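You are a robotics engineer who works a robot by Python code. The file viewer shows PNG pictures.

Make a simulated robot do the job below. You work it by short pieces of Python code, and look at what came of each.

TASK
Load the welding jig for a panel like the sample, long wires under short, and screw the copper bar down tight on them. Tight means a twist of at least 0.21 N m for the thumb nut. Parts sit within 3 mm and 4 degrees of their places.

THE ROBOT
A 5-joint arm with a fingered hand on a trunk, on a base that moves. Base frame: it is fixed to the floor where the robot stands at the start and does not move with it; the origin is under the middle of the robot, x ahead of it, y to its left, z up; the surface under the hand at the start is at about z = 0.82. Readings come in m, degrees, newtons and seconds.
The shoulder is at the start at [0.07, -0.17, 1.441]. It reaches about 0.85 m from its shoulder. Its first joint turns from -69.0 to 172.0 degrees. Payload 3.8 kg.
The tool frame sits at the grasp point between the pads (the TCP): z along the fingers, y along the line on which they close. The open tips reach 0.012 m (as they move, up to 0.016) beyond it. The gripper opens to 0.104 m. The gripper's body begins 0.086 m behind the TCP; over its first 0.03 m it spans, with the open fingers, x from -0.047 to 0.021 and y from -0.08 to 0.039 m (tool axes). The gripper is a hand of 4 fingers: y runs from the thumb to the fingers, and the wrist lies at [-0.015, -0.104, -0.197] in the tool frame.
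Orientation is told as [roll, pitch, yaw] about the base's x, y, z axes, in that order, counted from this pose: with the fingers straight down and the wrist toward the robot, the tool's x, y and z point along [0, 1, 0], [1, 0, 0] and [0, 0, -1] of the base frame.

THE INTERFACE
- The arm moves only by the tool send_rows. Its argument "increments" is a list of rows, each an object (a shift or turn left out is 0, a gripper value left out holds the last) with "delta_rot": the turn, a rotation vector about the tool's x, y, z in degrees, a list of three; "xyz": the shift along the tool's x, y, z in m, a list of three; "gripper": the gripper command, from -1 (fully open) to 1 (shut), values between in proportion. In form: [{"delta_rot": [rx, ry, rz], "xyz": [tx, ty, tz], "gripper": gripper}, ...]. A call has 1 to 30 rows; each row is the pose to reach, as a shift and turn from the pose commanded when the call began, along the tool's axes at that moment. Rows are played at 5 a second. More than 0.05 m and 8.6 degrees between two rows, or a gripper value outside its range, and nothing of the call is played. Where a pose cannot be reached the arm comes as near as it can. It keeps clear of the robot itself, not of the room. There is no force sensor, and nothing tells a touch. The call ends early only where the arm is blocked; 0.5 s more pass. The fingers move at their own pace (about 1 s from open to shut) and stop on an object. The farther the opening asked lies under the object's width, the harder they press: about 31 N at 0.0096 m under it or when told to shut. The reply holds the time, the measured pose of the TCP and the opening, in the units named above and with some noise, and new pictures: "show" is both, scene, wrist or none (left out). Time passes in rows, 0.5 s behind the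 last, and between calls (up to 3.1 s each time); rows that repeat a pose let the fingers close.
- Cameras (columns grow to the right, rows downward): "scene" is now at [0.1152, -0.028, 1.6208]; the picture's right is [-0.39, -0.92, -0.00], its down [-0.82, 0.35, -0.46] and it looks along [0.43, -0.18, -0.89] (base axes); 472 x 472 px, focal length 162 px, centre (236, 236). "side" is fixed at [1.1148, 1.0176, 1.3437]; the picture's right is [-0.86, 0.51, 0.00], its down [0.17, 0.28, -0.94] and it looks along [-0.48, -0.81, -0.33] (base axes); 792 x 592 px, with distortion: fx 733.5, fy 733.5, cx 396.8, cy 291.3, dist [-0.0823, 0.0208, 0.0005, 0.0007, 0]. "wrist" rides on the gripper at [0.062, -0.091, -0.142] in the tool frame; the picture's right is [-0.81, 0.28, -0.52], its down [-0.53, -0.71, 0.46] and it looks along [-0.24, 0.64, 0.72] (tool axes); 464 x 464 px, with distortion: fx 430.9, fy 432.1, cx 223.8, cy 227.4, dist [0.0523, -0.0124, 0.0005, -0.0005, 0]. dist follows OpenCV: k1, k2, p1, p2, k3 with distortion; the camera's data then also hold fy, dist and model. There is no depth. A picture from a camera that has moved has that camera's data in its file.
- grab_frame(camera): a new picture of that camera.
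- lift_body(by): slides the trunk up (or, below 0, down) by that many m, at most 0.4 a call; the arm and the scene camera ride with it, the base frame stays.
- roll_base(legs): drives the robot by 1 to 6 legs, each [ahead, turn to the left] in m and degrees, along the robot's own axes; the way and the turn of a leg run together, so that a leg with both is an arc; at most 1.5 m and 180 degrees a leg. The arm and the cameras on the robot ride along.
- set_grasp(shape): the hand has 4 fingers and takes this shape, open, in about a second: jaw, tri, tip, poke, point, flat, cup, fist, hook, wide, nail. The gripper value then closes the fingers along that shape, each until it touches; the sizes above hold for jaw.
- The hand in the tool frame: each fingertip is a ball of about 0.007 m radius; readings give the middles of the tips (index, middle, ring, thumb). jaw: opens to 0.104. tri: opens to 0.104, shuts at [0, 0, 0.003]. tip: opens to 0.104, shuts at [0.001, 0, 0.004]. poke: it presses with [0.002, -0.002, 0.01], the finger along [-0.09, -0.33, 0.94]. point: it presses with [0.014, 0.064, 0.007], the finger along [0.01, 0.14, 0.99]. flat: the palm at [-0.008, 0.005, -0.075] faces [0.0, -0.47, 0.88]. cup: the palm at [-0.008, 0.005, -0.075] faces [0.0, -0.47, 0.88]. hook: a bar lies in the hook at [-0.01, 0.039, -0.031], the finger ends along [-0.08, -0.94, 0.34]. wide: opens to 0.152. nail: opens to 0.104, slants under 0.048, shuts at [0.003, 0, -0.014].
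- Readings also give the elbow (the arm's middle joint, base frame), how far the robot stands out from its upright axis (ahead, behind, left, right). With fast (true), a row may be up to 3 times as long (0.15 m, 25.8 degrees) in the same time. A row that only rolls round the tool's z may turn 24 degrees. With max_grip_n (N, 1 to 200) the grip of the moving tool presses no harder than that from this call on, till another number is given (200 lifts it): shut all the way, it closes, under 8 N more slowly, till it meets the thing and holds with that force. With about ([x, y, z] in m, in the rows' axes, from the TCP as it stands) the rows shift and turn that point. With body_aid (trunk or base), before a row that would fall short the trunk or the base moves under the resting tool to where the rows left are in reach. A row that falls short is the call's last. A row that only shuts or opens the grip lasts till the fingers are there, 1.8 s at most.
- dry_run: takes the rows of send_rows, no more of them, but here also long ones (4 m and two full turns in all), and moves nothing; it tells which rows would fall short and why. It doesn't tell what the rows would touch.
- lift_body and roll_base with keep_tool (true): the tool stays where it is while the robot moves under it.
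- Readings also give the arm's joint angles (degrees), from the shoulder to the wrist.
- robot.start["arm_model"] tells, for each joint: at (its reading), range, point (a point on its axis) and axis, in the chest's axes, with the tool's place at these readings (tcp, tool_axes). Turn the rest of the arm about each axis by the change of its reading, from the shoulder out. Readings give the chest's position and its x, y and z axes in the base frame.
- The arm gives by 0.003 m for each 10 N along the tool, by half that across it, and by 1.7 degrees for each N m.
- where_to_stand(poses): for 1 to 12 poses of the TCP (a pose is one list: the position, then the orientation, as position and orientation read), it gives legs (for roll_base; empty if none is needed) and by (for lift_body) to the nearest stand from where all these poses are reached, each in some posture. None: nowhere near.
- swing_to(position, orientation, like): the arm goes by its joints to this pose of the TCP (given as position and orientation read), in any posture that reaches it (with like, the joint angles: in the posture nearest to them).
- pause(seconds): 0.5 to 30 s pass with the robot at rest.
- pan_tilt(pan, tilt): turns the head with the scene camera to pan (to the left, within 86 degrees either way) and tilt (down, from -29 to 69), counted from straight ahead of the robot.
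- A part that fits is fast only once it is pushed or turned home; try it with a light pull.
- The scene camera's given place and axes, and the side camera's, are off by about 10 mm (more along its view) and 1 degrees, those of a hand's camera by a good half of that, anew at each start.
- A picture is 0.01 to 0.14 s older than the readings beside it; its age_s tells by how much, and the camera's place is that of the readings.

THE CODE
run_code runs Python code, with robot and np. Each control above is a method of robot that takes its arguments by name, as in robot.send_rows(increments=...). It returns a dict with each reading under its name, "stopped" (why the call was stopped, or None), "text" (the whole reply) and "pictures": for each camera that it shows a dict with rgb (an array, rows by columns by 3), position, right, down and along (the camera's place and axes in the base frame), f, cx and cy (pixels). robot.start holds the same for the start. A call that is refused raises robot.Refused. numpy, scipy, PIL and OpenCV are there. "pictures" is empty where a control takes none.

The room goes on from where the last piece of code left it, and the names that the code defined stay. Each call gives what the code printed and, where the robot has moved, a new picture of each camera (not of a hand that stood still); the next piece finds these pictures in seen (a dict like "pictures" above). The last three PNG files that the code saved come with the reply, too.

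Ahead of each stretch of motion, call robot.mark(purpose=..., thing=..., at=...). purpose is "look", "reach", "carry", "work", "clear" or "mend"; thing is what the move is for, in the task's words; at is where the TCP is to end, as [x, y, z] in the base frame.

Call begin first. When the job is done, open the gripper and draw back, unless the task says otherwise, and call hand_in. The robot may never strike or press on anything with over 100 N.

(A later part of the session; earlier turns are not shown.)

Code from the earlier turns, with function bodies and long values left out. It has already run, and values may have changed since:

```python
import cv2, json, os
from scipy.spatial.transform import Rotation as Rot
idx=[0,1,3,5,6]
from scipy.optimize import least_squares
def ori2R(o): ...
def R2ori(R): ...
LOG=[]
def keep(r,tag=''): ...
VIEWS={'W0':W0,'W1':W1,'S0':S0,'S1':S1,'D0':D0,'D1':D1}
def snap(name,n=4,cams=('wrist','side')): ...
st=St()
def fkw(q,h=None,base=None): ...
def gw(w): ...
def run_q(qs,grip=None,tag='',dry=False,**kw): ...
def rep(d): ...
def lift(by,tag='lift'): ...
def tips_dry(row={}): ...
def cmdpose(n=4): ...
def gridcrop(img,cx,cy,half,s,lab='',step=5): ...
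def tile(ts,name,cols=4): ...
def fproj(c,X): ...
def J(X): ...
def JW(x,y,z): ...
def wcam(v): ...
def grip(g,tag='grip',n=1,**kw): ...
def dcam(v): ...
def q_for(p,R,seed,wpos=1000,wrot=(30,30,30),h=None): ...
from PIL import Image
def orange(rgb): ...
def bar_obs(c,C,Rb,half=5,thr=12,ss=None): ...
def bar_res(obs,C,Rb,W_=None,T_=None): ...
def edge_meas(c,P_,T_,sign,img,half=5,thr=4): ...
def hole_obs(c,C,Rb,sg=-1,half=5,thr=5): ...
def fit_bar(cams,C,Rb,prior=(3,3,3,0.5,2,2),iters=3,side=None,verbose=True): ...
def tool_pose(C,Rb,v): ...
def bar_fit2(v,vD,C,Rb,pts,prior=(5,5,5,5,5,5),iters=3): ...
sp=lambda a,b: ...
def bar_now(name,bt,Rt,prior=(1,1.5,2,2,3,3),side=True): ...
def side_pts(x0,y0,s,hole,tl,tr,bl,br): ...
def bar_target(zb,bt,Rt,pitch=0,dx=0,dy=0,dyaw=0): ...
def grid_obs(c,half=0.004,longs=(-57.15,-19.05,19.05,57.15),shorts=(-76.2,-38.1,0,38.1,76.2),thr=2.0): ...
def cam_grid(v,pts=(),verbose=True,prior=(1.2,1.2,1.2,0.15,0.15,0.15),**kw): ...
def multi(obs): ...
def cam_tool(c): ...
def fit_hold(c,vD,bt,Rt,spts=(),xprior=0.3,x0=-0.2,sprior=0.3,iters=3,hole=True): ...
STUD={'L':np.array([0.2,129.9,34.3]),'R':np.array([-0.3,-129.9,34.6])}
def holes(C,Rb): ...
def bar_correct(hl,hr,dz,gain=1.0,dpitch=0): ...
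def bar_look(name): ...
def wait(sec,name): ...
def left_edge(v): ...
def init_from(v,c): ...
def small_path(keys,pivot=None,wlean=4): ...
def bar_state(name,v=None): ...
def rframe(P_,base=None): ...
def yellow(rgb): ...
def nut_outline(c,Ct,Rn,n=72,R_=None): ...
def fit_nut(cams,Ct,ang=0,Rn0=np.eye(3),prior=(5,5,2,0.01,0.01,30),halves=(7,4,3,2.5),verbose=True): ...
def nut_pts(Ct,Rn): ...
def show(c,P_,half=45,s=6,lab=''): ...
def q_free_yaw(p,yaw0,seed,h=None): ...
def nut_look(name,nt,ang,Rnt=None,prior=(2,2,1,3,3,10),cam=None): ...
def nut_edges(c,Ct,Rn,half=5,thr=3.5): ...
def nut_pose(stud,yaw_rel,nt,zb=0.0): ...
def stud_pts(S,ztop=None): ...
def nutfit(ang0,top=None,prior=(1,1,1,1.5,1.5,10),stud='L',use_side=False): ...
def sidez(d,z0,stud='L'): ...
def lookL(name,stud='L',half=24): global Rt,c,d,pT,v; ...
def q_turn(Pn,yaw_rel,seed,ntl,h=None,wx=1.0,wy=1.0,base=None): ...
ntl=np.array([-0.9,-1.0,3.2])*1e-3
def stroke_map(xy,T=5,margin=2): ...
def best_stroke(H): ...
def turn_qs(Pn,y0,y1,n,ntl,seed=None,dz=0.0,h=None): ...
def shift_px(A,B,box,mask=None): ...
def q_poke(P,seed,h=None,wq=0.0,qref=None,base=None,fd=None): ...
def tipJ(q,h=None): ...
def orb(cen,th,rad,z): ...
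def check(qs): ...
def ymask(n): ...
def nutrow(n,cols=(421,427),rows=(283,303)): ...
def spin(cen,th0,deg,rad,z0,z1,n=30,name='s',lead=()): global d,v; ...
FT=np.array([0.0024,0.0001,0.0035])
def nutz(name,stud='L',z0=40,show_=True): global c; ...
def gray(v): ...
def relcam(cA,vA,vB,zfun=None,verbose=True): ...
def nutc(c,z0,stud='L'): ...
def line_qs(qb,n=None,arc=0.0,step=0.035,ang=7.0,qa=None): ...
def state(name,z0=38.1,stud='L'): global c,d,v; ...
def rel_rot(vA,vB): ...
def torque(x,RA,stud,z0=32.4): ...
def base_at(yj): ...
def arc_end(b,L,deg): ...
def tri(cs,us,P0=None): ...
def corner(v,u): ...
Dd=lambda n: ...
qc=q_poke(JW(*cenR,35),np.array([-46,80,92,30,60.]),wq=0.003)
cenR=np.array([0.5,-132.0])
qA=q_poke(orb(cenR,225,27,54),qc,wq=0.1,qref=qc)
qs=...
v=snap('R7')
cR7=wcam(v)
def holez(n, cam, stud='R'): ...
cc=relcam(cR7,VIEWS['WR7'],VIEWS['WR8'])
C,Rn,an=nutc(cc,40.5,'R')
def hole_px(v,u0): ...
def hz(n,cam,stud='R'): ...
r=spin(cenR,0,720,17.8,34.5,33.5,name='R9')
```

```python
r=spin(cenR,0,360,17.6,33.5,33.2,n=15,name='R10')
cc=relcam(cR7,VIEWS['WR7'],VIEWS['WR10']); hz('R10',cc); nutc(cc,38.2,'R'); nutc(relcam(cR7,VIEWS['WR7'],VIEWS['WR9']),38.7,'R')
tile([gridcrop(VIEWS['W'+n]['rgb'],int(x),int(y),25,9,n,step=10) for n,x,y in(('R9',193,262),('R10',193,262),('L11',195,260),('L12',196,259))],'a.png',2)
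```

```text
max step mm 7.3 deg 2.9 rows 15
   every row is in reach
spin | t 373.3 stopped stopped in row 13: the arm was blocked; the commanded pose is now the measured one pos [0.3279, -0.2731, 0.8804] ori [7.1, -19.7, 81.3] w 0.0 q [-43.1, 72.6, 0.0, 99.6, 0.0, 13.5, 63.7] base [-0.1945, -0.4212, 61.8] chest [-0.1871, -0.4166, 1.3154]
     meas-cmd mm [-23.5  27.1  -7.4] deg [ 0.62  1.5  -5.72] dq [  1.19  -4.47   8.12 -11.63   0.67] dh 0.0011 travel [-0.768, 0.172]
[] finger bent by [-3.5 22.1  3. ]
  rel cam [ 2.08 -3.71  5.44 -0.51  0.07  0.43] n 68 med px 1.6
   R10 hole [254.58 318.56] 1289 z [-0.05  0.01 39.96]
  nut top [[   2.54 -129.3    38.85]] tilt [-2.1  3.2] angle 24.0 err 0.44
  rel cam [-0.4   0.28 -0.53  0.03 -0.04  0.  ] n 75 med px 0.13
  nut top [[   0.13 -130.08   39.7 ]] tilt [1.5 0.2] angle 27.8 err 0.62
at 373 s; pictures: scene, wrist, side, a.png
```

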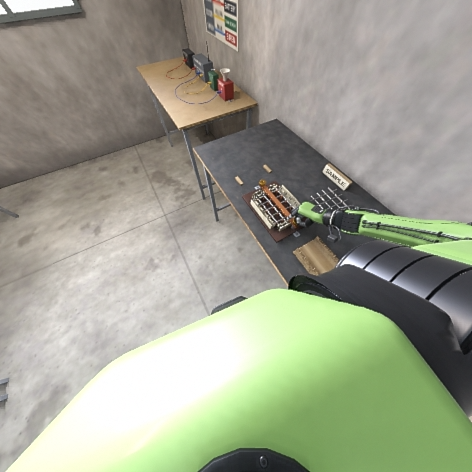

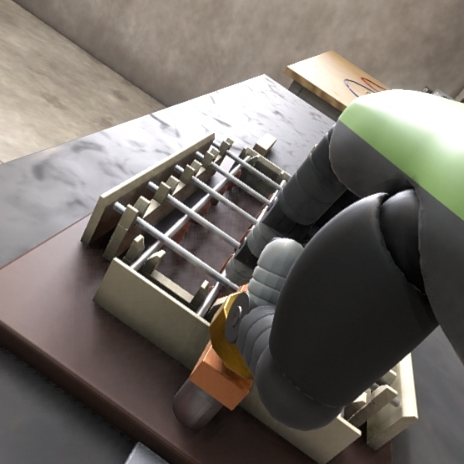

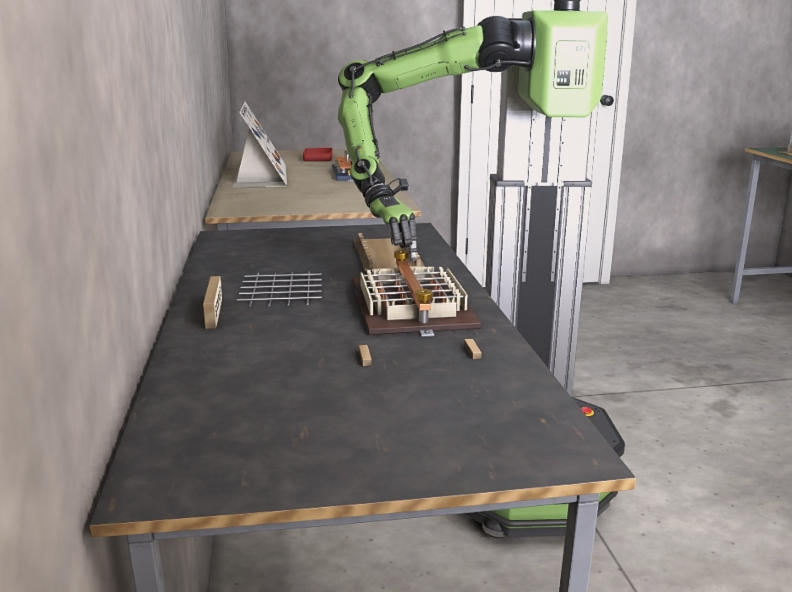

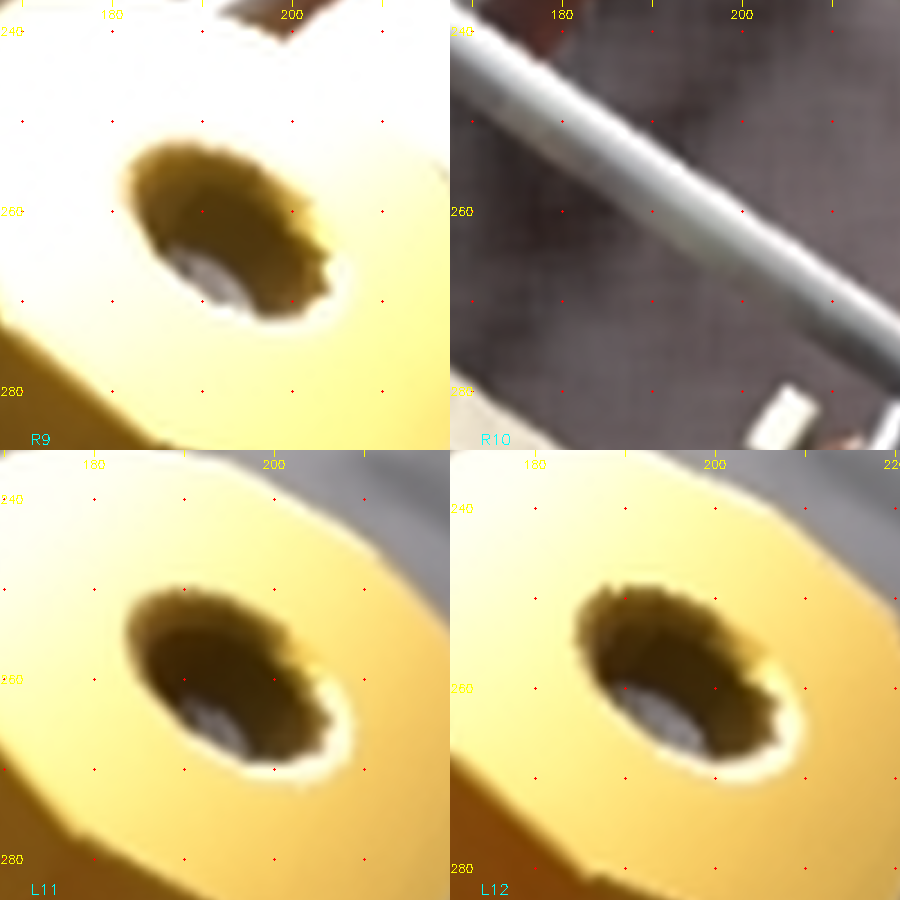

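```python
print(r['text'])
p=np.array(r['position']); R=ori2R(r['orientation']); print('TCP',J(p).round(1)); print(J(np.array([p+R@np.array(t_) for t_ in r['fingertips']])).round(1))
print('cmd tips rows 9-15',[ (round(0-360*k/15)) for k in range(9,16)])
tile([gridcrop(Dd(n),405,250,30,8,n,step=10) for n in('R9','R10')],'b.png',2)
Image.fromarray(cv2.resize(VIEWS['WR10']['rgb'].astype(np.uint8)[130:450,70:390],None,fx=3,fy=3,interpolation=cv2.INTER_CUBIC)).save('a.png')
print(tips_dry())
for box,nm in (((440,305,470,325),'jig'),((417,304,432,312),'bar near end'),((545,190,585,240),'column')): print(nm,shift_px(Dd('R9'),Dd('R10'),box))
```

```text
time: 373.3
position: [0.3279, -0.2731, 0.8804]
orientation: [7.1, -19.7, 81.3]
gripper_width: 0.0
shape: poke
fingertips: [[-0.0011, 0.0222, 0.0065], [-0.0084, -0.0035, -0.0467], [-0.0253, -0.0076, -0.0552], [0.0062, -0.0033, -0.0413]]
joint angles: [-43.1, 72.6, 0.0, 99.6, 0.0, 13.5, 63.7]
elbow: [0.2538, -0.6385, 1.2217]
joints allow a turn about the tool's z of: [0.0, 0.0]
trunk travel left (down, up): [-0.768, 0.172]
robot x, y, heading: [-0.1945, -0.4212, 61.8]
stands out: [0.416, 0.272, 0.309, 0.566]
chest position: [-0.1871, -0.4166, 1.3154]
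chest axes: [[0.4797, 0.8774, -0.0032], [-0.8774, 0.4797, 0.0038], [0.0049, 0.0009, 1.0]]
head pan, tilt: [-22.9, 62.5]
stopped in row 13: the arm was blocked; the commanded pose is now the measured one
TCP [[ -10.7 -115.6   28.9]]
[[ -15.6  -93.    30.1]
 [   7.1 -130.6   70.3]
 [  25.8 -132.5   74.9]
 [  -8.  -132.6   67.1]]
cmd tips rows 9-15 [-216, -240, -264, -288, -312, -336, -360]
[[ 0.328 -0.253  0.884]
 [ 0.336 -0.296  0.925]
 [ 0.352 -0.305  0.93 ]
 [ 0.321 -0.293  0.921]]
jig [0. 0.]
bar near end [-0.  0.]
column [0.07 0.05]
at 373 s; pictures: scene, wrist, side, b.png, a.png
```

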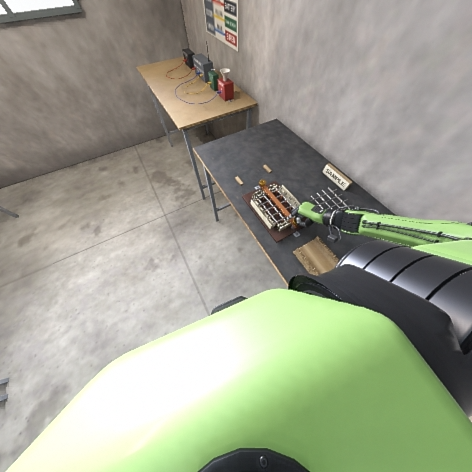

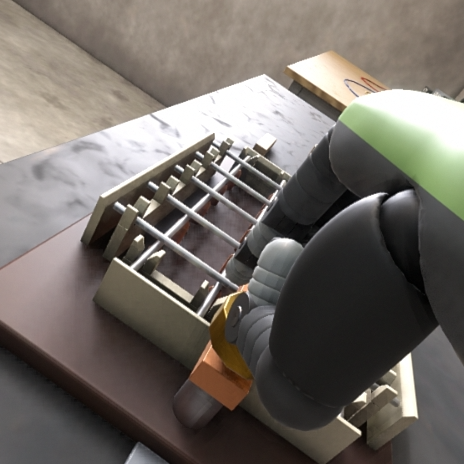

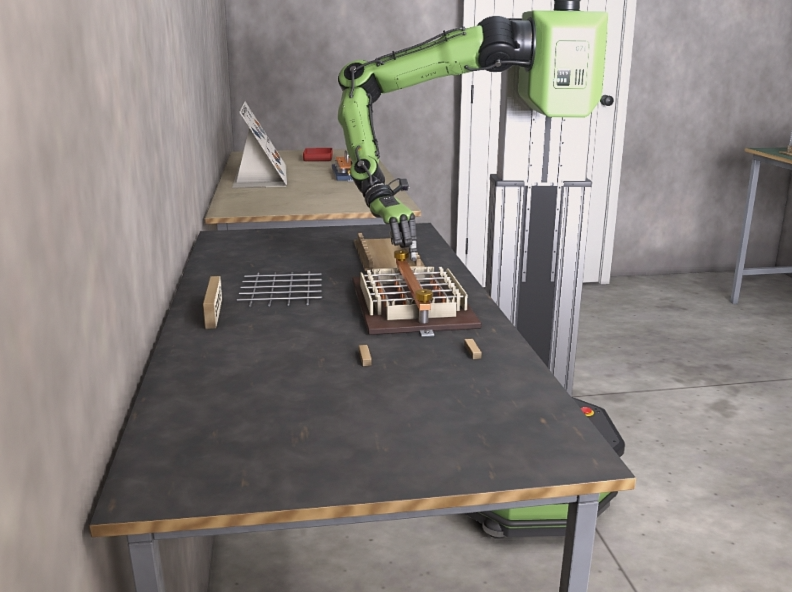

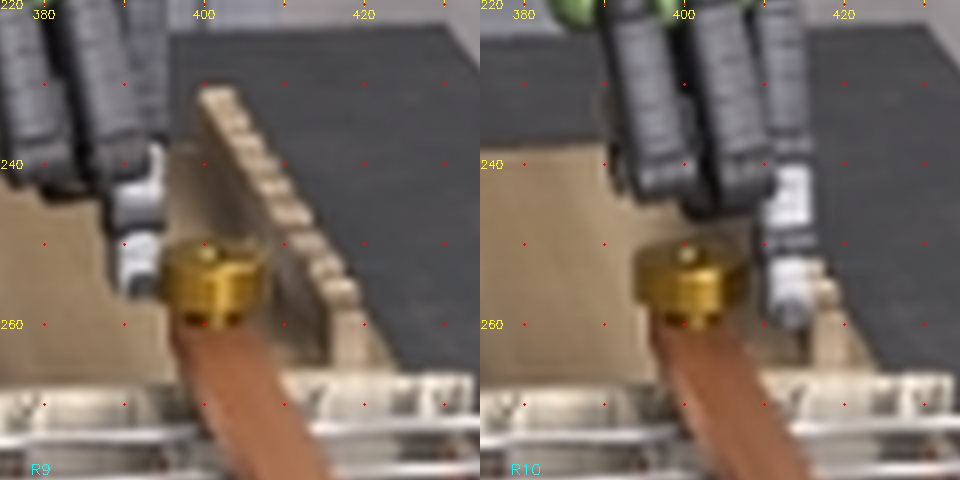

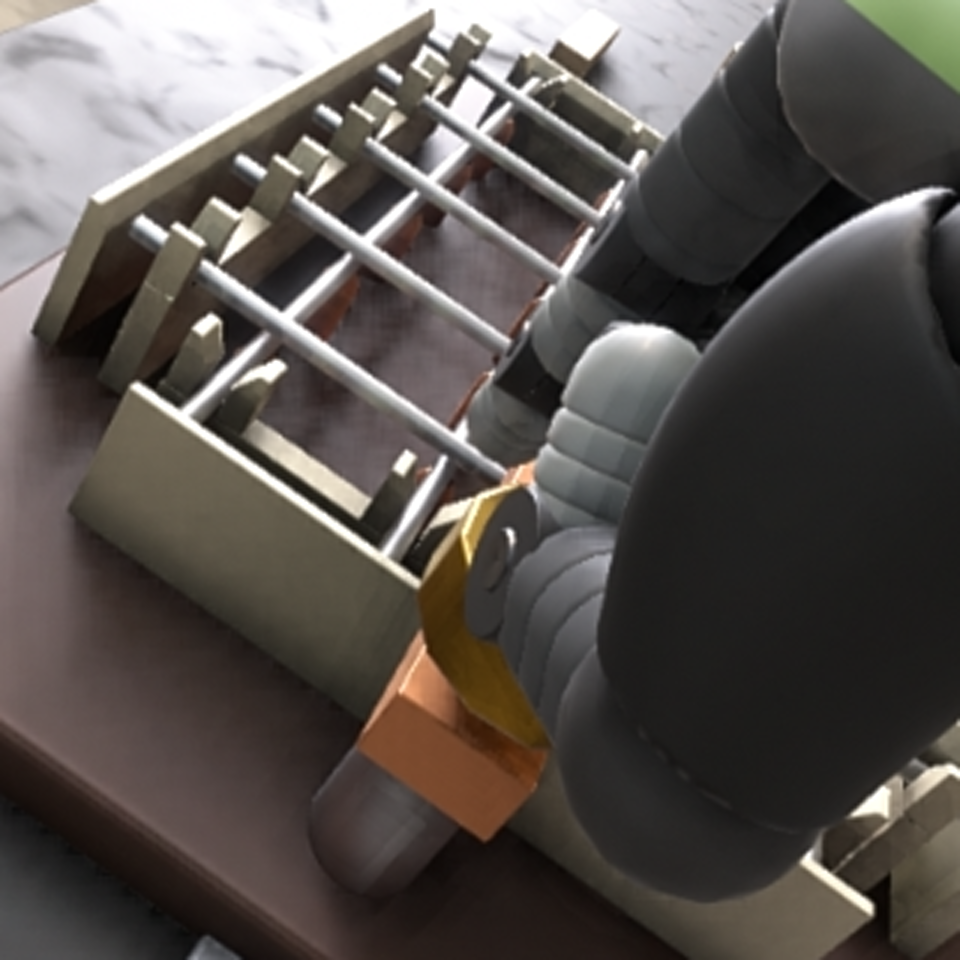

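```python
pcm,Rcm,_=cmdpose(8); print(J(pcm),R2ori(Rcm))
qm=np.array(r['joint angles'])[idx]; st.q=q_for(pcm,Rcm,qm,wrot=(300,300,300)); print(st.q,(fkw(st.q)[0]-pcm)*1e3)
robot.mark(purpose='mend',thing='thumb nut',at=[float(x) for x in pcm+[0,0,0.045]])
r=lift(0.045,'rise'); print(r['fingertips'])
r=robot.set_grasp(shape='tri'); rep(keep(r,'tri')); print(r['fingertips'],r['chest axes'])
v=snap('R11'); d=dcam(VIEWS['DR11']); c=wcam(v); C,Rn,an=nutc(c,38.3,'R')
Image.fromarray(show(c,nut_pts(C,Rn),60,7)).save('a.png')
tile([gridcrop(Dd(n),402,252,15,15,n) for n in('R9','R11')],'b.png',2)
for box,nm in (((440,305,470,325),'jig'),((417,304,432,312),'bar near end'),((375,268,450,300),'wires'),((360,234,385,262),'rack')): print(nm,shift_px(Dd('R9'),Dd('R11'),box))
```

```text
[[ -13.083  -119.8799   31.8306]] [  6.9977 -19.7681  81.6176]
[-43.0656  73.0985  99.4795  13.9675  64.0616] [-0.3761 -0.9564  1.109 ]
rise | t 374.5 stopped None pos [0.3247, -0.2773, 0.9285] ori [7.0, -19.7, 81.5] w 0.0 q [-43.3, 72.7, 0.0, 99.4, 0.0, 14.0, 63.7] base [-0.1907, -0.4176, 61.3] chest [-0.1916, -0.4192, 1.3607]
     meas-cmd mm [ 0.9 -0.1 -1. ] deg [-0.1   0.08 -0.03] dq [-0.23 -0.4  -0.08  0.03 -0.36] dh 0.0014 travel [-0.813, 0.127]
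[[0.0031, -0.0006, 0.0036], [-0.0091, -0.0039, -0.047], [-0.0253, -0.0076, -0.0552], [0.0062, -0.0033, -0.0413]]
tri | t 375.4 stopped None pos [0.3245, -0.2762, 0.9287] ori [7.0, -19.8, 81.4] w 0.0951 q [-43.2, 72.7, 0.0, 99.5, 0.0, 13.9, 63.7] base [-0.1907, -0.4176, 61.3] chest [-0.1921, -0.4191, 1.3607]
     meas-cmd mm [ 0.7  1.  -0.8] deg [-0.    0.07 -0.13] dq [-0.13 -0.4   0.02 -0.07 -0.36] dh 0.0014 travel [-0.813, 0.127]
[[0.0061, 0.0501, 0.0052], [-0.0087, 0.0546, 0.0039], [-0.0253, -0.0076, -0.0552], [-0.0003, -0.057, 0.0017]] [[0.4808, 0.8768, 0.0], [-0.8768, 0.4808, 0.0003], [0.0003, -0.0001, 1.0]]
  nut top [[   1.72 -129.69   37.23]] tilt [-1.3  0.5] angle 24.5 err 0.33
jig [0. 0.]
bar near end [0. 0.]
wires [0.01 0.01]
rack [ 0.02 -0.01]
at 375 s; pictures: scene, wrist, side, a.png, b.png
```

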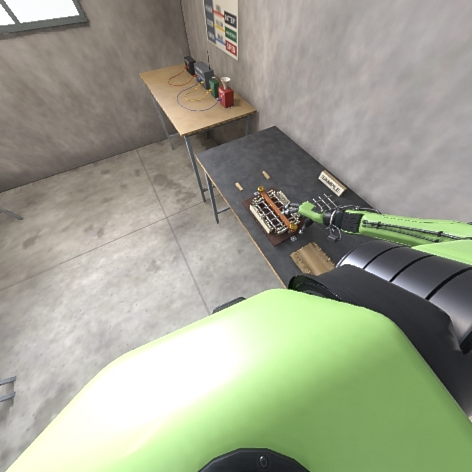

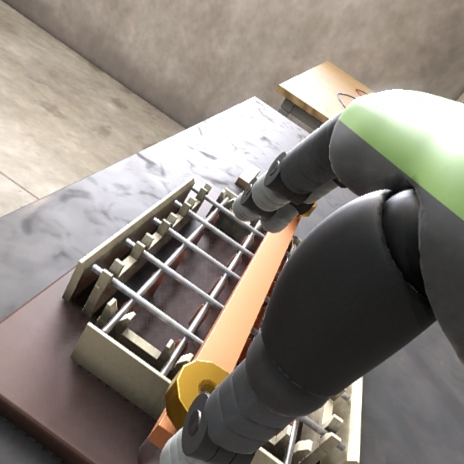

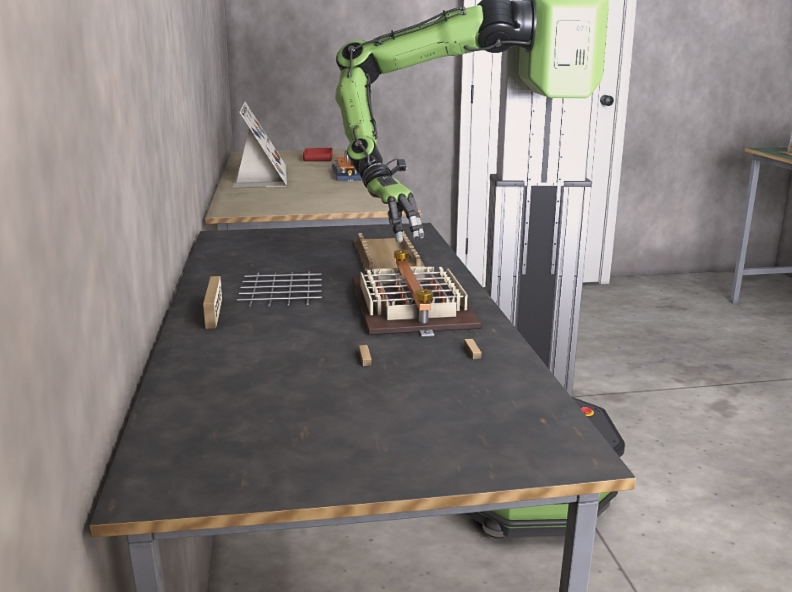

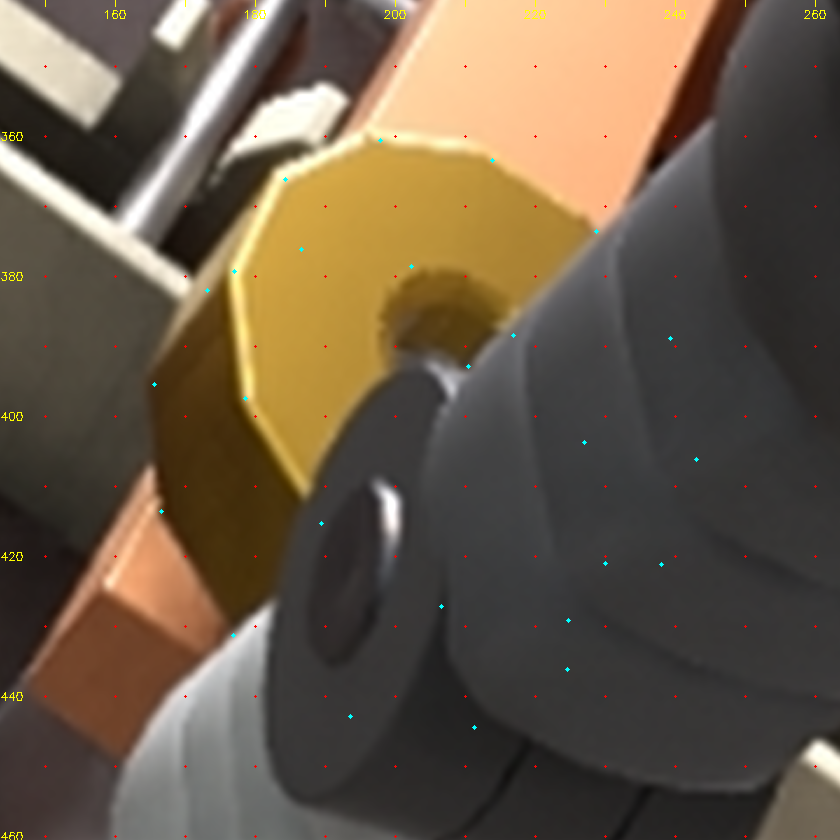

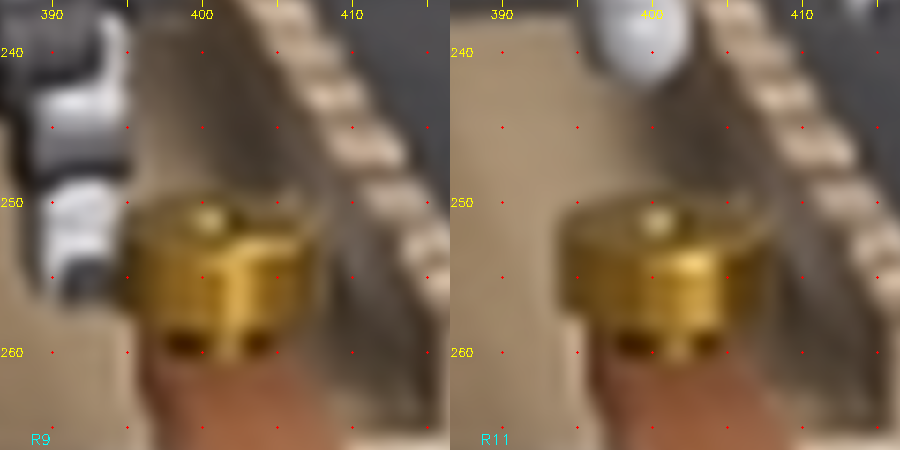

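```python
ch=np.array([d_['chest position'] for d_ in LOG[-18:] if d_.get('stopped') is None and abs(d_['chest position'][0]+0.192)<0.01]); print(ch[:,:2].mean(0),ch[:,:2].std(0),np.mean([d_['chest position'][2]-d_['cmd'][1] for d_ in LOG[-18:] if 'cmd' in d_]))
pcm,Rcm,_=cmdpose(8)
for b,h in ((st.base,st.h),(np.array([-0.1917,-0.4190,61.24]),st.h+0.0012)):
    st.base,st.h=b,h
    qa=q_for(pcm,Rcm,st.q,wrot=(300,300,300)); print(qa.round(2),((fkw(qa)[0]-pcm)*1e3).round(2))
st.q=qa; print(LOG[-1]['joint angles'],pcm,LOG[-1]['position'])
PnR=JW(1.2,-130.0,31.3)
for h in (1.272,1.275,1.278,1.281):
    q_=np.array([-63,119,88,46,41.]); o=[]
    for y in range(95,55,-5):
        q_,e,pe=q_turn(PnR,y,q_,ntl,h); o.append((y,round(float(e[0]),1),round(float(e[1]),1),round(float(q_[0]),1)))
    print(h,o)
```

```text
[-0.1919 -0.4192] [0.0008 0.0008] 0.0015952207635925061
[-43.06  73.09  99.49  13.94  64.05] [-0.39 -1.    1.16]
[-43.29  72.74  99.44  14.1   63.68] [-0.08 -0.19  0.23]
[-43.2, 72.7, 0.0, 99.5, 0.0, 13.9, 63.7] [ 0.3242 -0.2762  0.9283] [0.3245, -0.2762, 0.9287]
1.272 [(95, -1.4, 0.4, -65.0), (90, -1.4, 0.5, -63.6), (85, -1.7, 0.8, -62.2), (80, -2.1, 1.2, -60.8), (75, -2.7, 1.9, -59.6), (70, -3.3, 2.8, -58.4), (65, -4.0, 4.0, -57.3), (60, -4.6, 5.6, -56.3)]
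1.275 [(95, -0.8, 0.2, -65.3), (90, -0.8, 0.3, -63.8), (85, -1.0, 0.5, -62.4), (80, -1.4, 0.8, -61.1), (75, -2.0, 1.4, -59.8), (70, -2.7, 2.2, -58.6), (65, -3.4, 3.4, -57.5), (60, -4.1, 4.9, -56.5)]
1.278 [(95, -0.2, 0.0, -65.5), (90, -0.1, 0.1, -64.1), (85, -0.4, 0.2, -62.7), (80, -0.8, 0.4, -61.3), (75, -1.4, 0.9, -60.1), (70, -2.1, 1.7, -58.9), (65, -2.9, 2.8, -57.8), (60, -3.6, 4.2, -56.7)]
1.281 [(95, 0.5, -0.1, -65.8), (90, 0.5, -0.2, -64.3), (85, 0.3, -0.1, -62.9), (80, -0.1, 0.1, -61.6), (75, -0.7, 0.5, -60.3), (70, -1.4, 1.1, -59.1), (65, -2.2, 2.1, -58.0), (60, -3.0, 3.5, -57.0)]
at 375 s; pictures: scene, wrist, side
```

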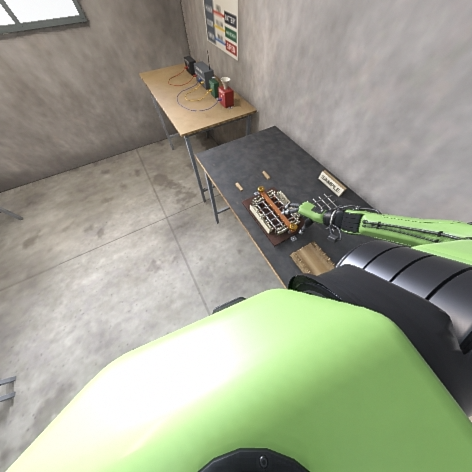

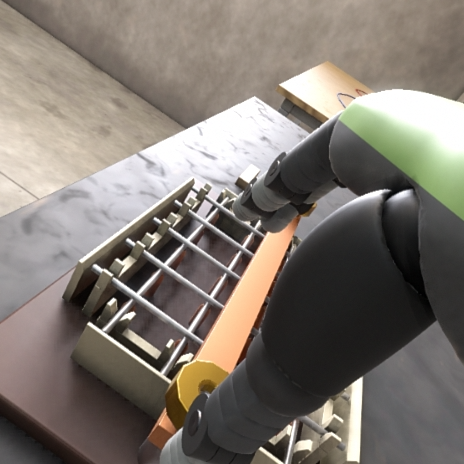

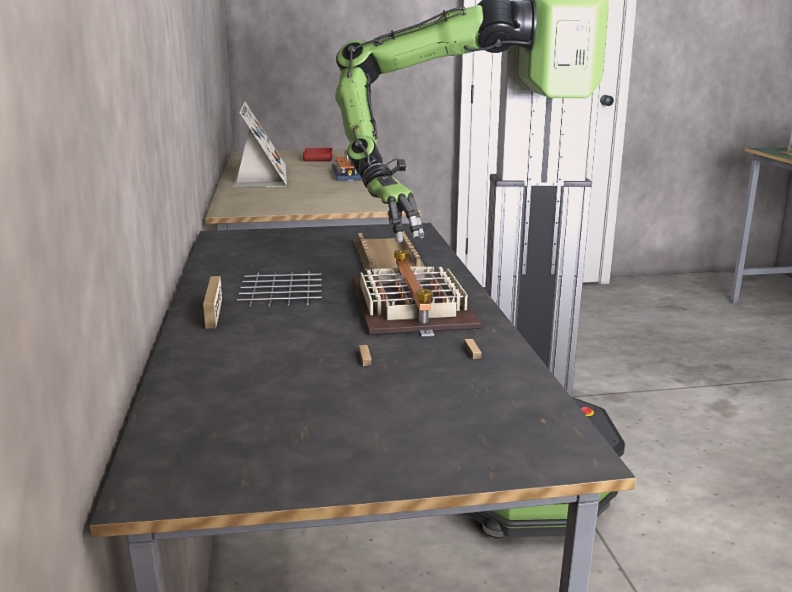

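```python
hT=1.277; Y0=93
qT,e,pe=q_turn(PnR,Y0,np.array([-64,121,87,48,38.]),ntl,hT); print(qT,e)
qs=line_qs(qT,ang=7.5); check(qs)
print([J(fkw(q)[0]+fkw(q)[1]@np.array([0,-0.058,0.012]))[0,2].round() for q in qs])
robot.mark(purpose='reach',thing='thumb nut',at=[float(x) for x in fkw(qT,hT)[0]])
r=run_q(qs,grip=[None]*3+[gw(0.046)]*(len(qs)-3),tag='over nut'); print([l for l in r['text'].split('\n') if 'reach' in l])
assert r['stopped'] is None and abs(np.array(r['position'])-fkw(st.q)[0]).max()<0.004
lift(hT-st.h,'down')
def state(name,z0=38.2,stud='R'):
    global v,d,c
    v=snap(name); d=dcam(VIEWS['D'+name]); c=wcam(v); S_=STUD[stud]; out=[]
    for a0 in (0,10,20):
        C,Rn,an=fit_nut([c],JW(S_[0],S_[1],z0),a0,prior=(2,2,0.1,0.3,0.3,10),verbose=False)
        ob=nut_edges(c,C,Rn,half=2.5); e=np.mean([min(abs((fproj(c,[C+Rn@Pl])[0]-u)@nn),2) for _,Pl,u,nn in ob]); out.append((e,C,Rn,an))
    e,C,Rn,an=min(out,key=lambda o:o[0]); p,R=cam_tool(c); pc,Rc=fkw(st.q)
    print('  nut',J(C).round(1),'angle',round(an%30,1),'err',round(e,2),'| yaw lag',np.degrees(Rot.from_matrix(R@Rc.T).as_rotvec()).round(2),'rim middle in tool',(R.T@(C-[0,0,0.0057]-p)*1e3).round(1),'tips',(np.array(LOG[-1]['fingertips'])[[0,1,3]]*1e3).round(1).tolist())
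    return C,Rn,p,R
C,Rn,p,R=state('R12')
Image.fromarray(show(c,nut_pts(C,Rn),70,6)).save('a.png')
```

```text
[-64.845  121.276   85.7247  49.4193  36.9657] [-0.348   0.1059  0.    ]
  max step mm 3.7 deg 6.6 rows 15
   every row is in reach
[np.float64(49.0), np.float64(52.0), np.float64(56.0), np.float64(60.0), np.float64(66.0), np.float64(71.0), np.float64(77.0), np.float64(82.0), np.float64(87.0), np.float64(91.0), np.float64(95.0), np.float64(99.0), np.float64(101.0), np.float64(104.0), np.float64(106.0)]
over nut | t 378.8 stopped None pos [0.3308, -0.2909, 0.9693] ori [0.0, -0.5, 154.4] w 0.0464 q [-64.7, 121.2, 0.0, 85.9, 0.0, 49.3, 36.9] base [-0.1907, -0.4176, 61.3] chest [-0.1921, -0.4188, 1.3603]
     meas-cmd mm [-1.7  0.3 -0.2] deg [0.16 0.09 0.16] dq [ 0.15 -0.08  0.18 -0.12 -0.07] dh -0.0002 travel [-0.813, 0.127]
[]
down | t 380.3 stopped None pos [0.3303, -0.2909, 0.8869] ori [-0.2, -0.1, 154.1] w 0.0464 q [-64.8, 121.3, 0.0, 86.0, 0.0, 48.8, 36.9] base [-0.1907, -0.4176, 61.3] chest [-0.1915, -0.4206, 1.2798]
     meas-cmd mm [-2.2  0.3  0.9] deg [ 0.17 -0.36 -0.14] dq [ 0.05  0.02  0.28 -0.62 -0.07] dh 0.0028 travel [-0.729, 0.211]
  nut [[   0.  -130.    38.2]] angle 26.4 err 0.58 | yaw lag [ 0.09 -0.36 -0.03] rim middle in tool [-1.9 -1.   2.6] tips [[8.9, 30.7, 4.3], [-8.0, 29.9, 4.0], [-0.2, -30.8, 3.1]]
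at 380 s; pictures: scene, wrist, side, a.png
```

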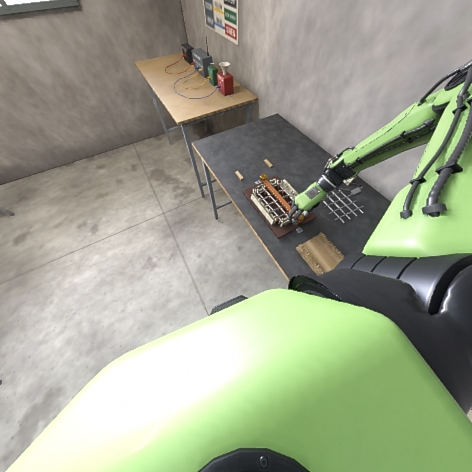

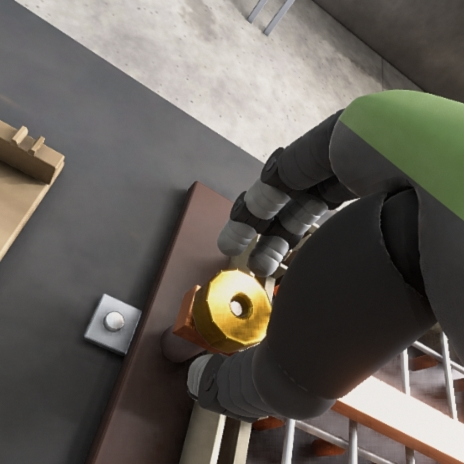

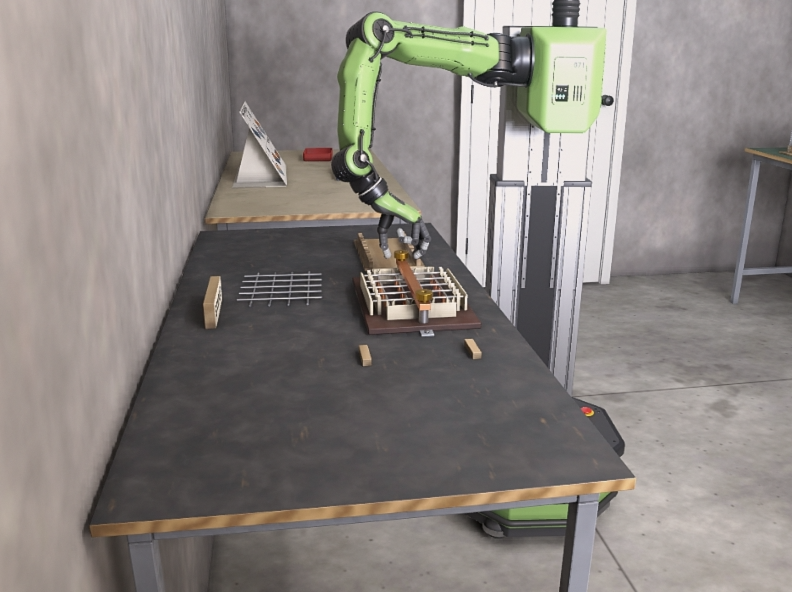

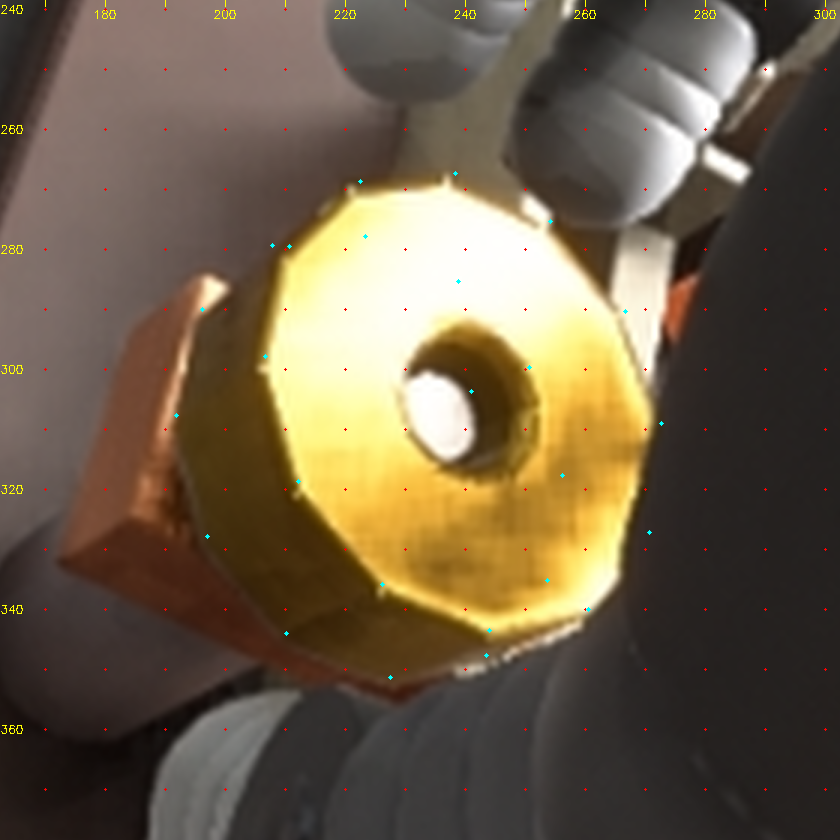

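```python
PnR2=PnR+R@np.array([-1.0e-3,0,0])+np.array([0,0,-0.0012])
qg,e,pe=q_turn(PnR2,Y0,st.q,ntl); print(e)
robot.mark(purpose='work',thing='thumb nut',at=[float(x) for x in fkw(qg)[0]])
r=run_q([qg]*6,grip=1.0,tag='pinch',max_grip_n=26); state('R13')
qs=turn_qs(PnR2,Y0,Y0-20,4,ntl); check(qs)
r=run_q(qs,tag='tighten'); state('R14')
tile([gridcrop(VIEWS['W'+n]['rgb'],232,305,70,4,n,step=10) for n in('R13','R14')],'a.png',2)
```

```text
[ 0.1212 -0.0362 -0.    ]
pinch | t 382.0 stopped None pos [0.3324, -0.2908, 0.8833] ori [-0.2, -0.1, 154.1] w 0.026 q [-64.7, 121.4, 0.0, 86.0, 0.0, 49.0, 37.0] base [-0.1907, -0.4176, 61.3] chest [-0.1915, -0.4192, 1.2757]
     meas-cmd mm [-0.5 -0.5 -1.5] deg [ 0.24  0.13 -0.14] dq [ 0.22 -0.08  0.05  0.28  0.02] dh -0.0013 travel [-0.729, 0.211]
  nut [[  -0.2 -129.8   38.1]] angle 28.3 err 0.53 | yaw lag [ 0.18  0.23 -0.01] rim middle in tool [-0.6 -0.7 -0. ] tips [[8.0, 18.4, 3.3], [-9.2, 17.0, 3.9], [-0.3, -21.9, 2.7]]
  tilts [[0.1, -0.0], [-0.3, 0.1], [-0.8, 0.5], [-1.4, 1.0]]
  max step mm 0.1 deg 5.1 rows 4
   every row is in reach
tighten | t 383.4 stopped None pos [0.3326, -0.2909, 0.8832] ori [0.9, -1.2, 134.8] w 0.0202 q [-59.8, 113.0, 0.0, 90.3, 0.0, 40.2, 50.0] base [-0.1906, -0.4175, 61.3] chest [-0.1908, -0.4185, 1.2772]
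     meas-cmd mm [-0.4 -1.  -1.7] deg [-0.07 -0.24  0.57] dq [-0.23  0.19 -0.09  0.1  -0.33] dh 0.0002 travel [-0.729, 0.211]
  nut [[   1.1 -129.    38.2]] angle 26.6 err 0.55 | yaw lag [-0.08 -0.12  0.55] rim middle in tool [-1.3 -0.4 -0.1] tips [[9.1, 16.6, 2.3], [-9.2, 17.0, 3.9], [-5.8, -21.2, 2.5]]
at 383 s; pictures: scene, wrist, side, a.png
```

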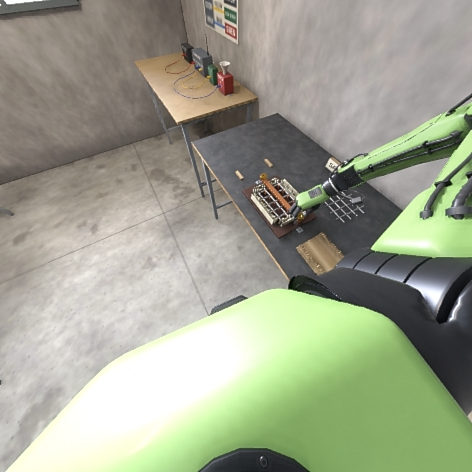

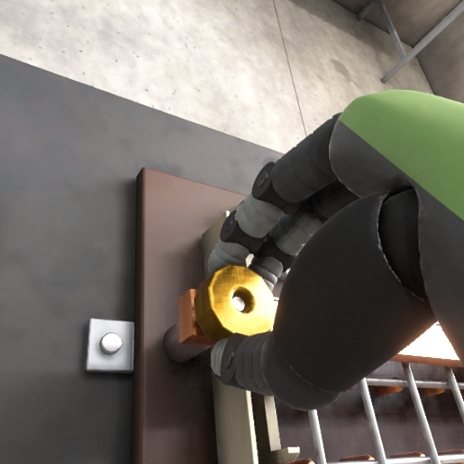

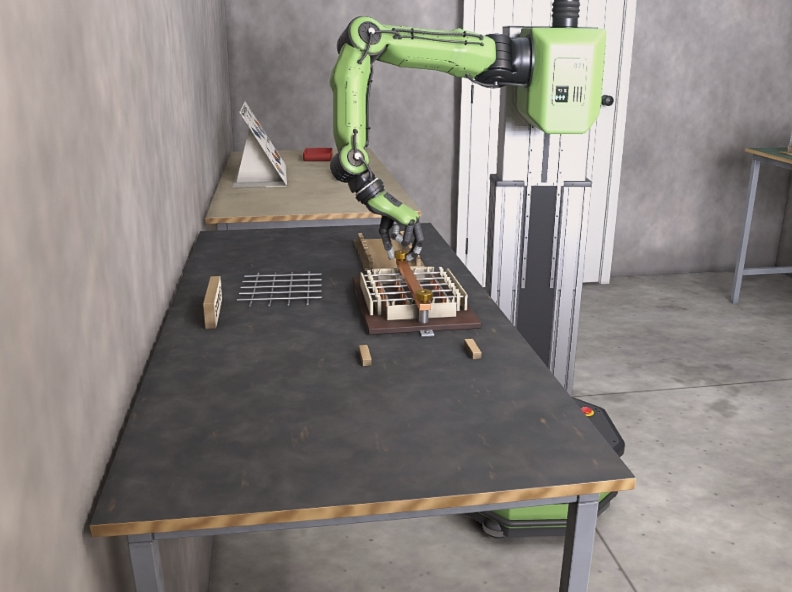

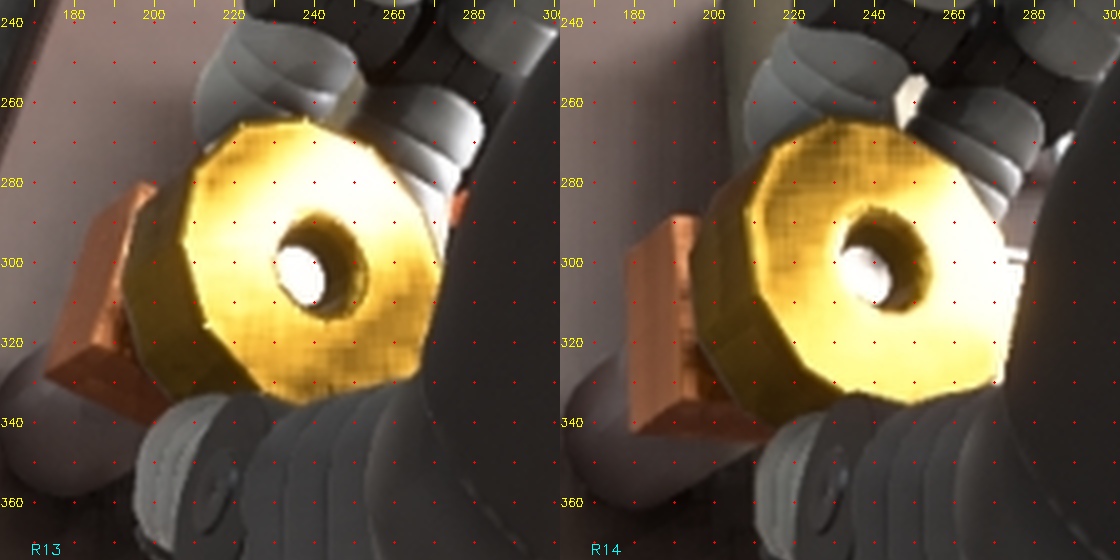

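```python
robot.mark(purpose='clear',thing='thumb nut',at=[float(x) for x in fkw(st.q)[0]+[0,0,0.12]])
r=grip(gw(0.056),'open',n=1); state('R15')
x,RA=rel_rot(VIEWS['WR15'],VIEWS['WR14']); torque(x,RA,'R')
tile([gridcrop(VIEWS['W'+n]['rgb'],232,305,70,4,n,step=10) for n in('R14','R15')],'a.png',2)
```

```text
open | t 384.8 stopped None pos [0.3328, -0.291, 0.8835] ori [1.0, -1.3, 134.2] w 0.0555 q [-59.6, 112.9, 0.0, 90.4, 0.0, 40.0, 50.3] base [-0.1907, -0.4176, 61.3] chest [-0.1907, -0.4192, 1.2768]
     meas-cmd mm [-0.2 -1.1 -1.4] deg [-0.07 -0.1  -0.03] dq [-0.03  0.09  0.01 -0.1  -0.03] dh -0.0002 travel [-0.729, 0.211]
     tips [0.0082, 0.0351, 0.0043] [0.0003, -0.036, 0.0025]
  nut [[   1.3 -129.2   38.2]] angle 29.9 err 0.6 | yaw lag [-0.05 -0.11  0.01] rim middle in tool [-1.  -0.2  0.4] tips [[8.2, 35.1, 4.3], [-9.3, 35.2, 3.8], [0.3, -36.0, 2.5]]
  tool moved mm [-0.31 -0.01 -0.4 ] deg [0.004 0.025 0.515] n 62 med px 0.18
  force on hand N [-2.  -0.1 -1.3] torque about the stud N m [0.003 0.015 0.302]
at 385 s; pictures: scene, wrist, side, a.png
```

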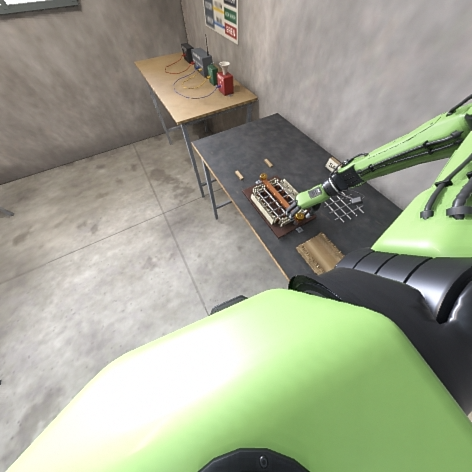

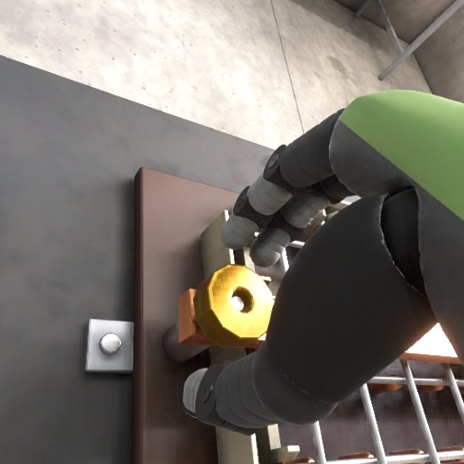

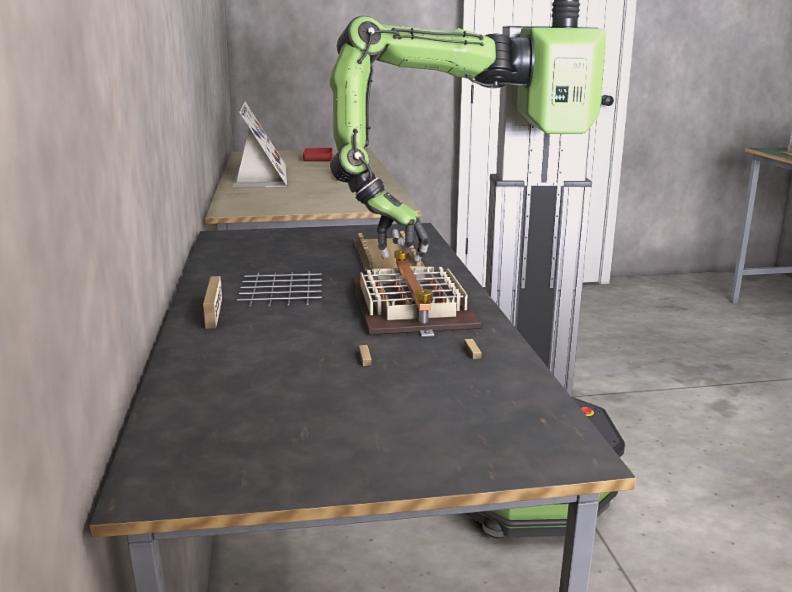

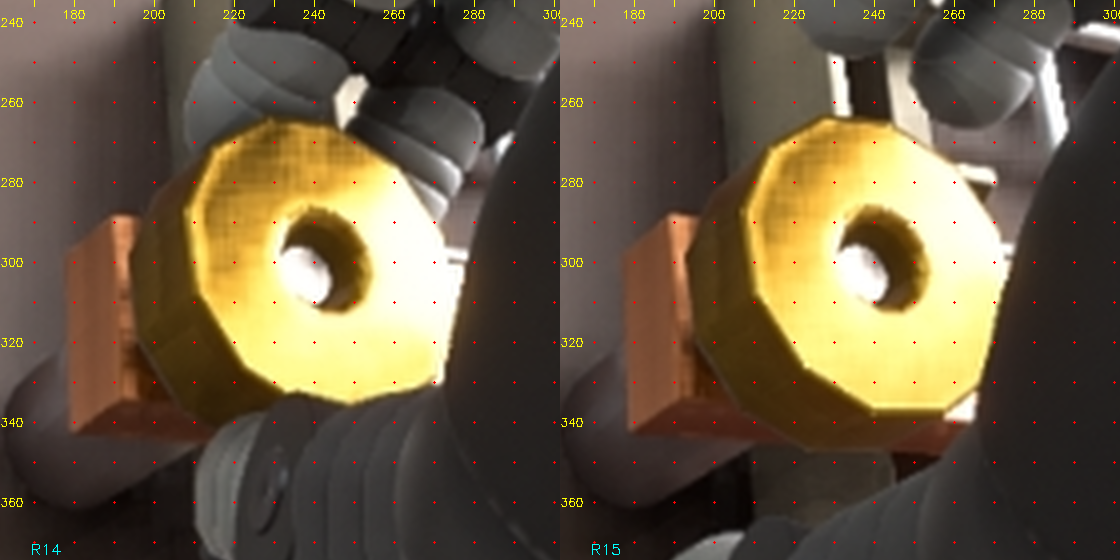

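```python
lift(0.15,'draw back')
v=snap('End',cams=('wrist','side','scene')); d=dcam(VIEWS['DEnd'])
Image.fromarray(cv2.resize(d['rgb'].astype(np.uint8)[235:345,345:495],None,fx=6,fy=6,interpolation=cv2.INTER_LANCZOS4)).save('a.png')
s0=robot.start['pictures']['side']['rgb']
for box,nm in (((355,342,375,368),'block 1'),((462,336,484,362),'block 2'),((235,270,325,308),'sample'),((200,274,226,330),'sign'),((365,318,482,338),'jig plate')): print(nm,shift_px(s0,d['rgb'],box))
print('wires since the bar went on',shift_px(Dd('89'),d['rgb'],(372,268,402,300)),shift_px(Dd('89'),d['rgb'],(434,268,458,300)))
Image.fromarray(cv2.resize(VIEWS['SEnd']['rgb'].astype(np.uint8)[160:290,220:370],None,fx=6,fy=6,interpolation=cv2.INTER_LANCZOS4)).save('b.png')
```

```text
draw back | t 387.0 stopped None pos [0.3327, -0.2895, 1.0341] ori [1.2, -1.3, 134.2] w 0.0556 q [-59.6, 112.8, 0.0, 90.4, 0.0, 40.1, 50.3] base [-0.1907, -0.4176, 61.3] chest [-0.1907, -0.4199, 1.4257]
     meas-cmd mm [-0.3  0.4 -0.8] deg [-0.21  0.05 -0.02] dq [-0.03 -0.01  0.01  0.   -0.03] dh -0.0013 travel [-0.879, 0.061]
block 1 [0.   0.01]
block 2 [0.01 0.01]
sample [0.01 0.  ]
sign [0.01 0.01]
jig plate [ 0.01 -0.01]
wires since the bar went on [0.   0.01] [0.01 0.01]
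at 387 s; pictures: scene, wrist, side, a.png, b.png
```

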